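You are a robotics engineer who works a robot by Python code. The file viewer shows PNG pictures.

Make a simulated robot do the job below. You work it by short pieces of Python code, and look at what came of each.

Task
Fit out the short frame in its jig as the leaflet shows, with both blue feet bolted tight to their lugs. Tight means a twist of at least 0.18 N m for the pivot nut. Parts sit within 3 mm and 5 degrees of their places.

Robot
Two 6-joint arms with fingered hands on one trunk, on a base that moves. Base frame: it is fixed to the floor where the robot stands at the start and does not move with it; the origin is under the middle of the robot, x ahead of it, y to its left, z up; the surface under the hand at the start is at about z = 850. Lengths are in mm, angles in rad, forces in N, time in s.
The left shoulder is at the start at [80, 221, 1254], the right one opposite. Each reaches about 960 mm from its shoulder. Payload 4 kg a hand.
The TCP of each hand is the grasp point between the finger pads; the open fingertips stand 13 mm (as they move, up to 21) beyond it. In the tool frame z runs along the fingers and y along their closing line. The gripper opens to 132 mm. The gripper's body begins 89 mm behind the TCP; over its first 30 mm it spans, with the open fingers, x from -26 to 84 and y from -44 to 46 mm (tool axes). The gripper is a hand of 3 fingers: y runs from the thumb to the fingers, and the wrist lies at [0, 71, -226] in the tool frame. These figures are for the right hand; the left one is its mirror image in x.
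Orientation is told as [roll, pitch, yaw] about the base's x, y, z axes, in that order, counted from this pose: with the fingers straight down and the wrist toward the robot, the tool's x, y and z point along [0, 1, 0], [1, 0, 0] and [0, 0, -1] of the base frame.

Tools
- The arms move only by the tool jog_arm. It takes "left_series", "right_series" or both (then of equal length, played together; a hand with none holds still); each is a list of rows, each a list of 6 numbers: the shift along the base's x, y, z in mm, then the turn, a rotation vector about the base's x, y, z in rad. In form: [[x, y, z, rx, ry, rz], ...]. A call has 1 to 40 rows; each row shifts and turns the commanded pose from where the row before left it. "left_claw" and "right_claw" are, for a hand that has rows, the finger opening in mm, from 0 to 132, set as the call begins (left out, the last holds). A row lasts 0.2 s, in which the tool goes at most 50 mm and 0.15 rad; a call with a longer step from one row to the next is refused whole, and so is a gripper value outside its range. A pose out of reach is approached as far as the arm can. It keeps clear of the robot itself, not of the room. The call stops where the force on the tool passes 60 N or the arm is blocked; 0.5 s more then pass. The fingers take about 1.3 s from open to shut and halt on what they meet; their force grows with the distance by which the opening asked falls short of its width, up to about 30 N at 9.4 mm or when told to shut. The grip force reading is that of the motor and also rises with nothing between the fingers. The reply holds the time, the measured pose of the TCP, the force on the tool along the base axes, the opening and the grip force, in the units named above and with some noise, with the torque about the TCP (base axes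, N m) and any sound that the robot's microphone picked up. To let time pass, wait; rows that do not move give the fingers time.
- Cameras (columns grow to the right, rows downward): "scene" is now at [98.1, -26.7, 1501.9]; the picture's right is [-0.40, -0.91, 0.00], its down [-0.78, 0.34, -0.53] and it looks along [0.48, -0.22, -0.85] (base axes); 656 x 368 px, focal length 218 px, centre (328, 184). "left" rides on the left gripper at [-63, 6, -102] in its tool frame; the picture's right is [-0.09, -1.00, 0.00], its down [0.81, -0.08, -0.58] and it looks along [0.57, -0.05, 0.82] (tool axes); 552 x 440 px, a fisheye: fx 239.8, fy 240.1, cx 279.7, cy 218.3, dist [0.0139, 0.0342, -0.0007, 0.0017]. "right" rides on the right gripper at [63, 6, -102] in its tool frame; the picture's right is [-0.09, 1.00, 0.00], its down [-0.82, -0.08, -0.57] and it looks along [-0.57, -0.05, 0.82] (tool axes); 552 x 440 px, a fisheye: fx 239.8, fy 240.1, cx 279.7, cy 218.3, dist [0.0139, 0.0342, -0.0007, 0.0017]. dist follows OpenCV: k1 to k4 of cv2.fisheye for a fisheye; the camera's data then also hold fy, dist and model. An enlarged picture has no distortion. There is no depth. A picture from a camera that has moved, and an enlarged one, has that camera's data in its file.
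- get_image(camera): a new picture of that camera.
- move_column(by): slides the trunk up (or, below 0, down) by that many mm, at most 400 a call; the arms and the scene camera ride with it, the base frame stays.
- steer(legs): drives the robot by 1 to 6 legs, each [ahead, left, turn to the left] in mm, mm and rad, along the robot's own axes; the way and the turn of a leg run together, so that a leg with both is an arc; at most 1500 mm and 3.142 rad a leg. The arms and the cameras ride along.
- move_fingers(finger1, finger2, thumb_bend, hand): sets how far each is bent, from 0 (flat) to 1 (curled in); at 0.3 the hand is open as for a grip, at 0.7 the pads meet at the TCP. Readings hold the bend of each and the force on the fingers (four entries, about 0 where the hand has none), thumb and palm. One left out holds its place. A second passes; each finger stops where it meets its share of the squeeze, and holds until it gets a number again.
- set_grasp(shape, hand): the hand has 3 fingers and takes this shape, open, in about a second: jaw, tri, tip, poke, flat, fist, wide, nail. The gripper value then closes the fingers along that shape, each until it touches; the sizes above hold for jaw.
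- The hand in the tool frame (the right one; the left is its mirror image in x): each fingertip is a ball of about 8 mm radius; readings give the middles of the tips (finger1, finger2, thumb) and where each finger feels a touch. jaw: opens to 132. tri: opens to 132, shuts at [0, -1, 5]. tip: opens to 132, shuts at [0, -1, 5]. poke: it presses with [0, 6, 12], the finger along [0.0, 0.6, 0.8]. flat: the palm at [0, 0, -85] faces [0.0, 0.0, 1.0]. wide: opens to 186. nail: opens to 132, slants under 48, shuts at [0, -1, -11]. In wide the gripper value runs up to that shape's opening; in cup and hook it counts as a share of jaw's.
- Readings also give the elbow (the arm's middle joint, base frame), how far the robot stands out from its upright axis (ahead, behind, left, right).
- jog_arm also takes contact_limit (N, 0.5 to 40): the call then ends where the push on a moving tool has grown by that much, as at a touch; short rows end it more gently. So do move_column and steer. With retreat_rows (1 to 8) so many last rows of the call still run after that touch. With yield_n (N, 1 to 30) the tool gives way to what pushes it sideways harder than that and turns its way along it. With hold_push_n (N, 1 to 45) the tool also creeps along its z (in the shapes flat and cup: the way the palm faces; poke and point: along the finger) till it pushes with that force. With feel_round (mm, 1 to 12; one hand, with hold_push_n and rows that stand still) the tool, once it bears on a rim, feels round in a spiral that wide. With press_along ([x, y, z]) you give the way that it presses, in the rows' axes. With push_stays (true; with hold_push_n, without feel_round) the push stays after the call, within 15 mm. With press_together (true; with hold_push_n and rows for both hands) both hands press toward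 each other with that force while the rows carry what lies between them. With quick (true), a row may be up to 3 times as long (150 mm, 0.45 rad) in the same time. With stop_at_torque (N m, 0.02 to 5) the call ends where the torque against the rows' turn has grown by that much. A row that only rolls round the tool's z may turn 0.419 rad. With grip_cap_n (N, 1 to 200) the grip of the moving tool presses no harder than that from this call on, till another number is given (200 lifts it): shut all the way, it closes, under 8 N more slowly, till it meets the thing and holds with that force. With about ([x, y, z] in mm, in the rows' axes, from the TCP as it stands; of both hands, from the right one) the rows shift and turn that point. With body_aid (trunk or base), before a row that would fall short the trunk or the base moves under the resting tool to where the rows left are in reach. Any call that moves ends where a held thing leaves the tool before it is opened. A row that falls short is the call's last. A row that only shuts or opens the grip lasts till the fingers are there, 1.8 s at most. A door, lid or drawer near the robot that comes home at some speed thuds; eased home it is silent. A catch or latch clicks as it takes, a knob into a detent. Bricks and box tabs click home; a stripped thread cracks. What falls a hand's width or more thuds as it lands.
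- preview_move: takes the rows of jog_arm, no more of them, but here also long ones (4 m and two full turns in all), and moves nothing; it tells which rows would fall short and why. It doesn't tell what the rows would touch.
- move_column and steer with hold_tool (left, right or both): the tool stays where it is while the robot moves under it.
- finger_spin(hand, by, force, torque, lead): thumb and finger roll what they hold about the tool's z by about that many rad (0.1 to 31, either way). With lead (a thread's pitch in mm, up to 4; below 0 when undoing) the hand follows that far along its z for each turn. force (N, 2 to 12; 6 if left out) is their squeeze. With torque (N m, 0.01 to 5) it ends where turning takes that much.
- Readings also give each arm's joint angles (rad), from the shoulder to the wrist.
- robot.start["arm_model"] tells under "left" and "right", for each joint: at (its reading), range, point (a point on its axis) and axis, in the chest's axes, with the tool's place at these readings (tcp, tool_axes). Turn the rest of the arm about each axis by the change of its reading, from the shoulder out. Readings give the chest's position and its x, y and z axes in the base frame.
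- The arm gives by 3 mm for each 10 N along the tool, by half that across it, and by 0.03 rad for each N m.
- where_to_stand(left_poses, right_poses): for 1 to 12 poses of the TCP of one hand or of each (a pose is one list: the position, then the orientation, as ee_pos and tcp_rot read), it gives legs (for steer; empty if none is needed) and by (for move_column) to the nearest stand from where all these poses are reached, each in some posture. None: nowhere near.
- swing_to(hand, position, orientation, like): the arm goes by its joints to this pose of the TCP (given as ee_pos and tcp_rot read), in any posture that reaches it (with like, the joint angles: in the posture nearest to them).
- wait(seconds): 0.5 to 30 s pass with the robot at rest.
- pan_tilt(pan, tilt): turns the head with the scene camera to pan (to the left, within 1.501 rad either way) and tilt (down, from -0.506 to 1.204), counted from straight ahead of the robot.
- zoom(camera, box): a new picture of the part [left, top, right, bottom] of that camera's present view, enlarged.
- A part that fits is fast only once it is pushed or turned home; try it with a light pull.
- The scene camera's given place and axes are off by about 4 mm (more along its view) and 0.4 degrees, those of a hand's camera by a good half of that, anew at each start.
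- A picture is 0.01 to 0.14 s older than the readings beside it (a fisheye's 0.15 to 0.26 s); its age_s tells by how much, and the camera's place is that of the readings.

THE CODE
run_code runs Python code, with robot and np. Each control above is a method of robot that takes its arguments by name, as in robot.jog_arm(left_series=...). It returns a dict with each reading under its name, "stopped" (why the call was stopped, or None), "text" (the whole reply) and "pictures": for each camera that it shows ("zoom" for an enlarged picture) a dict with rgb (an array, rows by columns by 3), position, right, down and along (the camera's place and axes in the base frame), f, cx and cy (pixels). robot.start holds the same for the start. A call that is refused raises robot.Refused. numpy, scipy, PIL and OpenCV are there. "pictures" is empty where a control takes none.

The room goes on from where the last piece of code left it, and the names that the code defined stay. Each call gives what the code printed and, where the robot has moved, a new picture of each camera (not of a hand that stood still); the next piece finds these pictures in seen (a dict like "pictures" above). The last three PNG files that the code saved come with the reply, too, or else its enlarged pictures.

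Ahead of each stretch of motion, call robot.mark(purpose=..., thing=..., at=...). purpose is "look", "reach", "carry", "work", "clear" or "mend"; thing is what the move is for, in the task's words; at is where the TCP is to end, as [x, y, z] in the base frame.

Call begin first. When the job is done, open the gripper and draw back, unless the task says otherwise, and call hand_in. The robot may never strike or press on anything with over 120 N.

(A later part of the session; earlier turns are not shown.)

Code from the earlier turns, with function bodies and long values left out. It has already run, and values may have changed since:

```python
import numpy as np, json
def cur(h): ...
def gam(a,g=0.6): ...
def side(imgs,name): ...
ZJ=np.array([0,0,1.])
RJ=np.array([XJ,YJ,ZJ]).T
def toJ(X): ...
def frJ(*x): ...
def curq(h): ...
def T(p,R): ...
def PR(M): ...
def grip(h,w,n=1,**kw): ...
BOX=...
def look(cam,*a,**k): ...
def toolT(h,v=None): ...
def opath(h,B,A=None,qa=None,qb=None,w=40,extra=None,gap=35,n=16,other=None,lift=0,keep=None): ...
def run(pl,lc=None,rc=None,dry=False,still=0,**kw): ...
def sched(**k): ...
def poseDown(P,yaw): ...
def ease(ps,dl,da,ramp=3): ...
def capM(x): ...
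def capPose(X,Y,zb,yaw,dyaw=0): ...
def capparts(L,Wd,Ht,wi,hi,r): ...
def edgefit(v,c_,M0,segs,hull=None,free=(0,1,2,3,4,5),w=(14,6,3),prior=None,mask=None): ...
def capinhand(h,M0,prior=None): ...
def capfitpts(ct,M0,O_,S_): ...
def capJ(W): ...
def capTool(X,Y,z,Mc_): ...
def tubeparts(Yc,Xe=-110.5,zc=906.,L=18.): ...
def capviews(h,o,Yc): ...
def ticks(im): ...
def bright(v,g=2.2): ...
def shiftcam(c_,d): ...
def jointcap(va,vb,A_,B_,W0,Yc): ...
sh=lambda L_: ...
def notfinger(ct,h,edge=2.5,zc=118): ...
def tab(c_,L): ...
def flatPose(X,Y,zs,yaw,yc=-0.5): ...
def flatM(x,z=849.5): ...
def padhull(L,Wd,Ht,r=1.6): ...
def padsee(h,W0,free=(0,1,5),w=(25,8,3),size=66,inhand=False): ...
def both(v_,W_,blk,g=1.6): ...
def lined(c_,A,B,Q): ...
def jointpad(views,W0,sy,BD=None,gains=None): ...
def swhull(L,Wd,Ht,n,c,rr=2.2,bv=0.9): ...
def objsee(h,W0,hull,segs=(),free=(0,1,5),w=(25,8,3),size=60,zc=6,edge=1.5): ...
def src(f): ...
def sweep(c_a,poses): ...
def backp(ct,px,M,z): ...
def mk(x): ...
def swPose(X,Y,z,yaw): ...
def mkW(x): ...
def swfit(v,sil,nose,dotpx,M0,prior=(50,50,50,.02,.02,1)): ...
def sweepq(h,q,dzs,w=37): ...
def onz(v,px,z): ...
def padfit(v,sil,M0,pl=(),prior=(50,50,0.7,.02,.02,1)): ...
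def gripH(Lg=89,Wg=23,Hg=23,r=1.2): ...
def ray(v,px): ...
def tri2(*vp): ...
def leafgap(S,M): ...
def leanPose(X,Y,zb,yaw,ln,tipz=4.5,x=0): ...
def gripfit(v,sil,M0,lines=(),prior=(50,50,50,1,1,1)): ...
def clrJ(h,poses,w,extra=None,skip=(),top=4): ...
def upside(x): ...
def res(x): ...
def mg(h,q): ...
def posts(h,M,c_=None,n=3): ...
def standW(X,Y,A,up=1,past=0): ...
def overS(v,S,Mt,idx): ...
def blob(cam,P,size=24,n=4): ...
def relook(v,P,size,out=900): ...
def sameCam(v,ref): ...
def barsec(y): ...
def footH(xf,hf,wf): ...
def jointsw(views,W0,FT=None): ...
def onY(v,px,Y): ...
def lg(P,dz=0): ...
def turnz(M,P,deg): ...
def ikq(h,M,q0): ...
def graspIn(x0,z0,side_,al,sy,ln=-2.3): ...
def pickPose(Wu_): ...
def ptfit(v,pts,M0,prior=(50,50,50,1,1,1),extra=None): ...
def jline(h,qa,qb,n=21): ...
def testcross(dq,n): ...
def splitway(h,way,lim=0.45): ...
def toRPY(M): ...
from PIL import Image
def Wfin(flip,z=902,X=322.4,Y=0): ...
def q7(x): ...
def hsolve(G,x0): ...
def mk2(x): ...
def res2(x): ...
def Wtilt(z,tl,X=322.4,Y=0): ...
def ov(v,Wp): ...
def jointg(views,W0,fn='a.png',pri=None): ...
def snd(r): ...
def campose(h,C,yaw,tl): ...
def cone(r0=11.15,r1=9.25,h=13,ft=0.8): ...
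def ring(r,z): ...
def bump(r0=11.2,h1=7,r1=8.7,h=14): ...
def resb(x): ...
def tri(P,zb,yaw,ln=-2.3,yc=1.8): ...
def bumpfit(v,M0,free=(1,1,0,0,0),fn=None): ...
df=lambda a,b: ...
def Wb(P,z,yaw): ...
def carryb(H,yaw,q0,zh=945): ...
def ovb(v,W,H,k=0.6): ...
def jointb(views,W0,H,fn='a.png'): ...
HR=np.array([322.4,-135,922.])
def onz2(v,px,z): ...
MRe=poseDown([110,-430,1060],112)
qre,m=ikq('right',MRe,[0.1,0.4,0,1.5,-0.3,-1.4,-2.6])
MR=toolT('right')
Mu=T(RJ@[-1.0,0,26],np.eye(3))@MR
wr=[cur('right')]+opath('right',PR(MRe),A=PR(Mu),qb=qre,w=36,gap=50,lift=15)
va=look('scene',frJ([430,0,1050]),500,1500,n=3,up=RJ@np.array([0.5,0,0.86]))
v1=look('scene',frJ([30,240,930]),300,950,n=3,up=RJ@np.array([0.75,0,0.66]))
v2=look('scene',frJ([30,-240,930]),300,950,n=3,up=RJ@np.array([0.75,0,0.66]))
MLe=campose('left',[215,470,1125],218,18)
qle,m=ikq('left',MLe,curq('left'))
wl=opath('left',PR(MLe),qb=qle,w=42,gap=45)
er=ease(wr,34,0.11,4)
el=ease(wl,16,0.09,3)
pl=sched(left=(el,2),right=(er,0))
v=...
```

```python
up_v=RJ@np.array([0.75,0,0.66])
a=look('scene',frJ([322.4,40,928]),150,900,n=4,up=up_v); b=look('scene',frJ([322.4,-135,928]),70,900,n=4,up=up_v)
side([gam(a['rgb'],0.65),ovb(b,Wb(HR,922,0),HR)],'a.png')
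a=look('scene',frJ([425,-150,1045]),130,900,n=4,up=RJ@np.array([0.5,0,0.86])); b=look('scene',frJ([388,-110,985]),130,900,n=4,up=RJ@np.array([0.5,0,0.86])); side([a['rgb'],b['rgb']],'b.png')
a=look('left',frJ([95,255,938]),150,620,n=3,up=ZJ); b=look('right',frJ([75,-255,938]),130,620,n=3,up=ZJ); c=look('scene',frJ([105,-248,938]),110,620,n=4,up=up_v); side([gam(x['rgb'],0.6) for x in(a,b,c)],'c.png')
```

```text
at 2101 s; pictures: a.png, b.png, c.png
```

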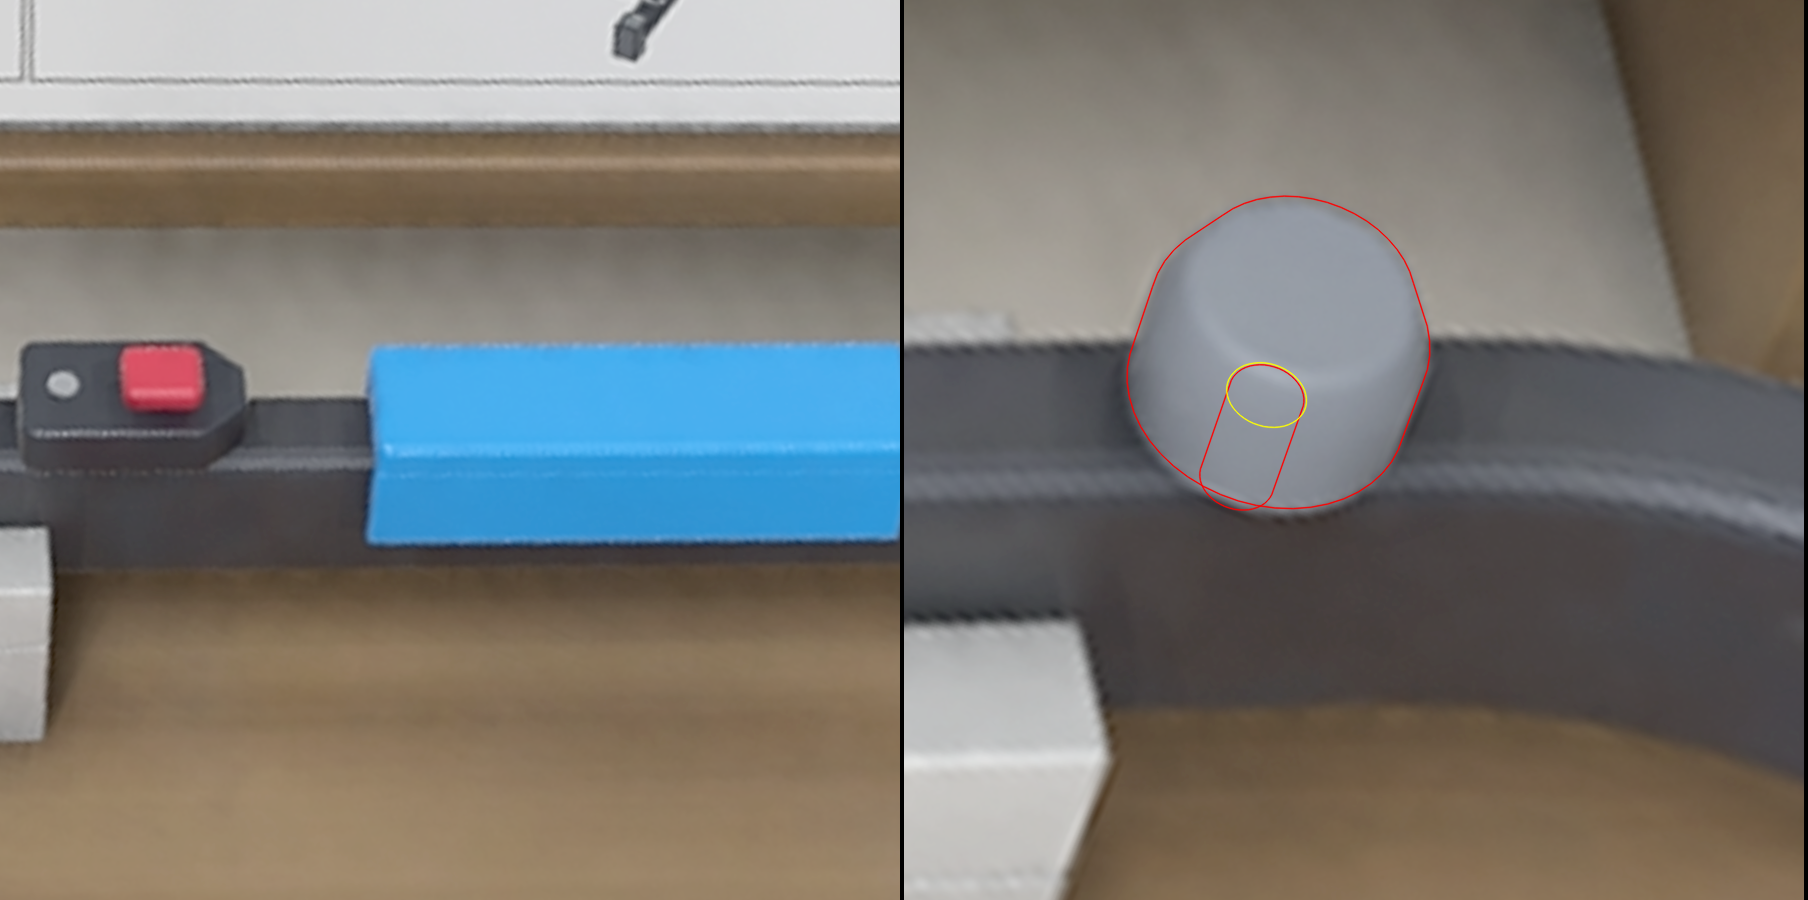

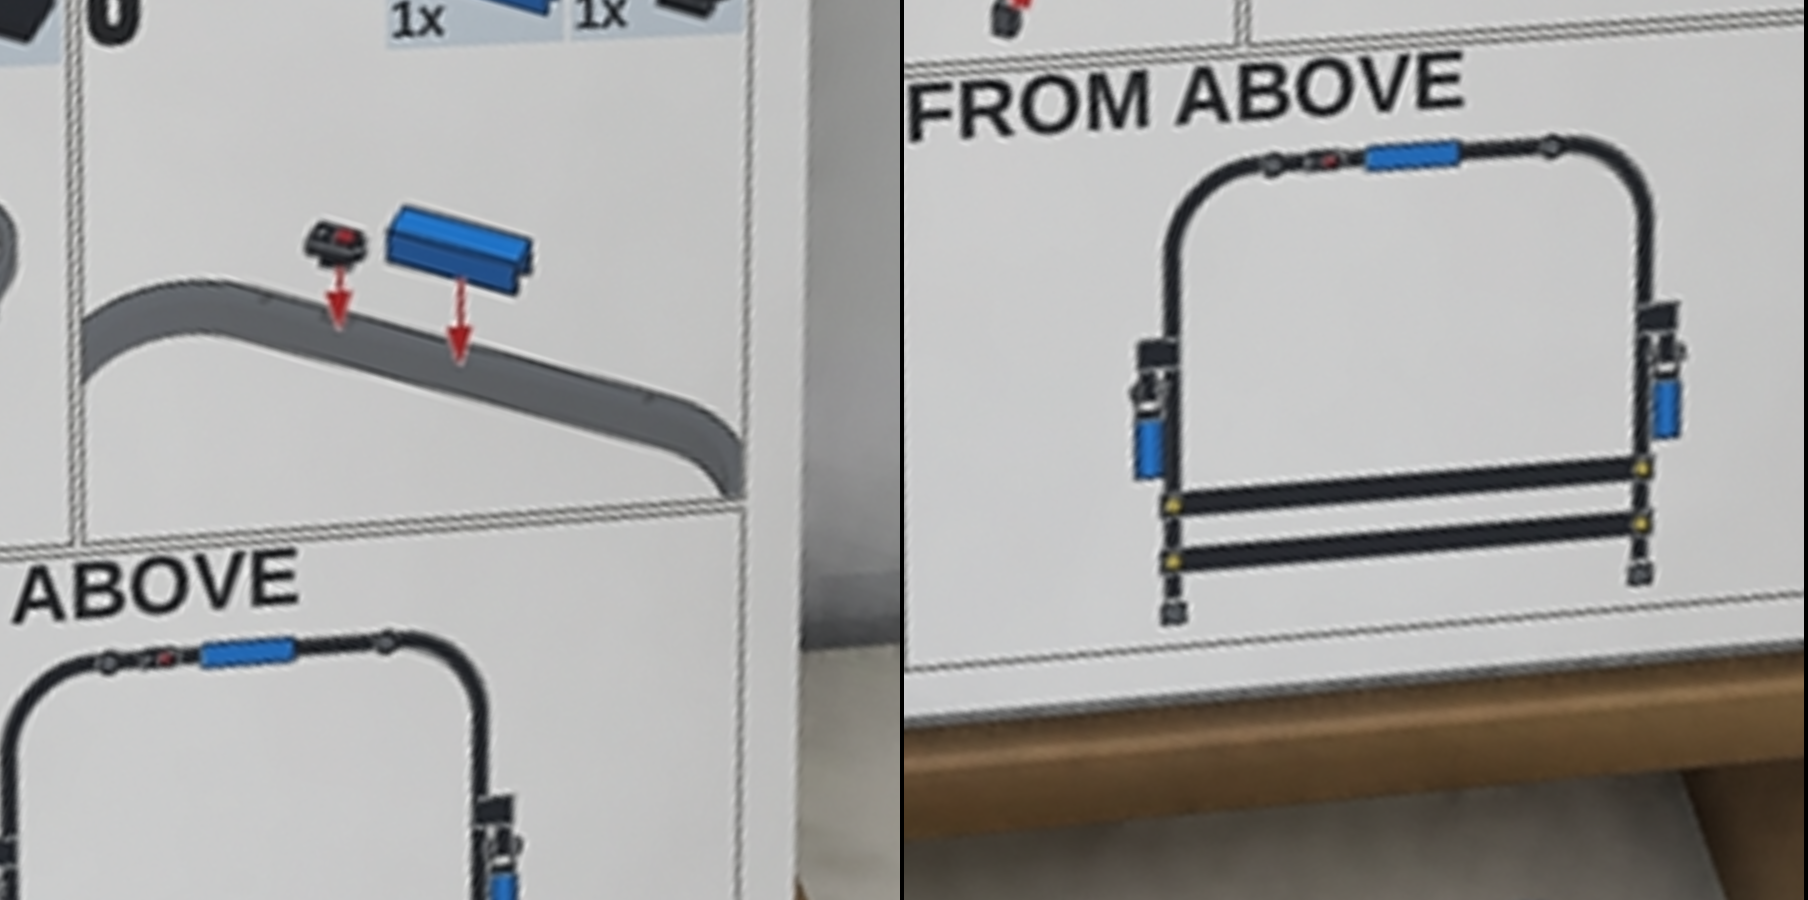

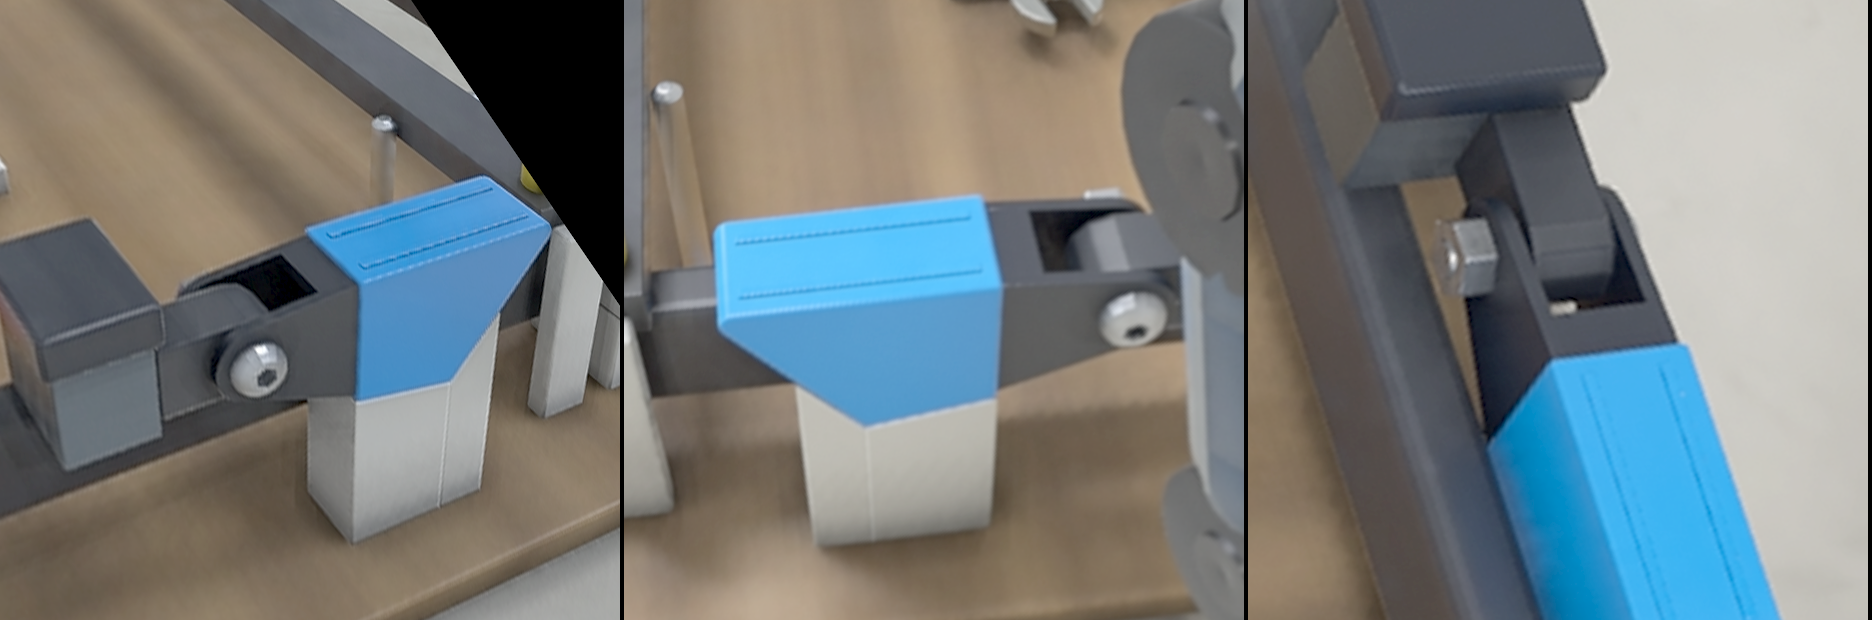

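Request:
hand_in()

```text
Handed in.
```

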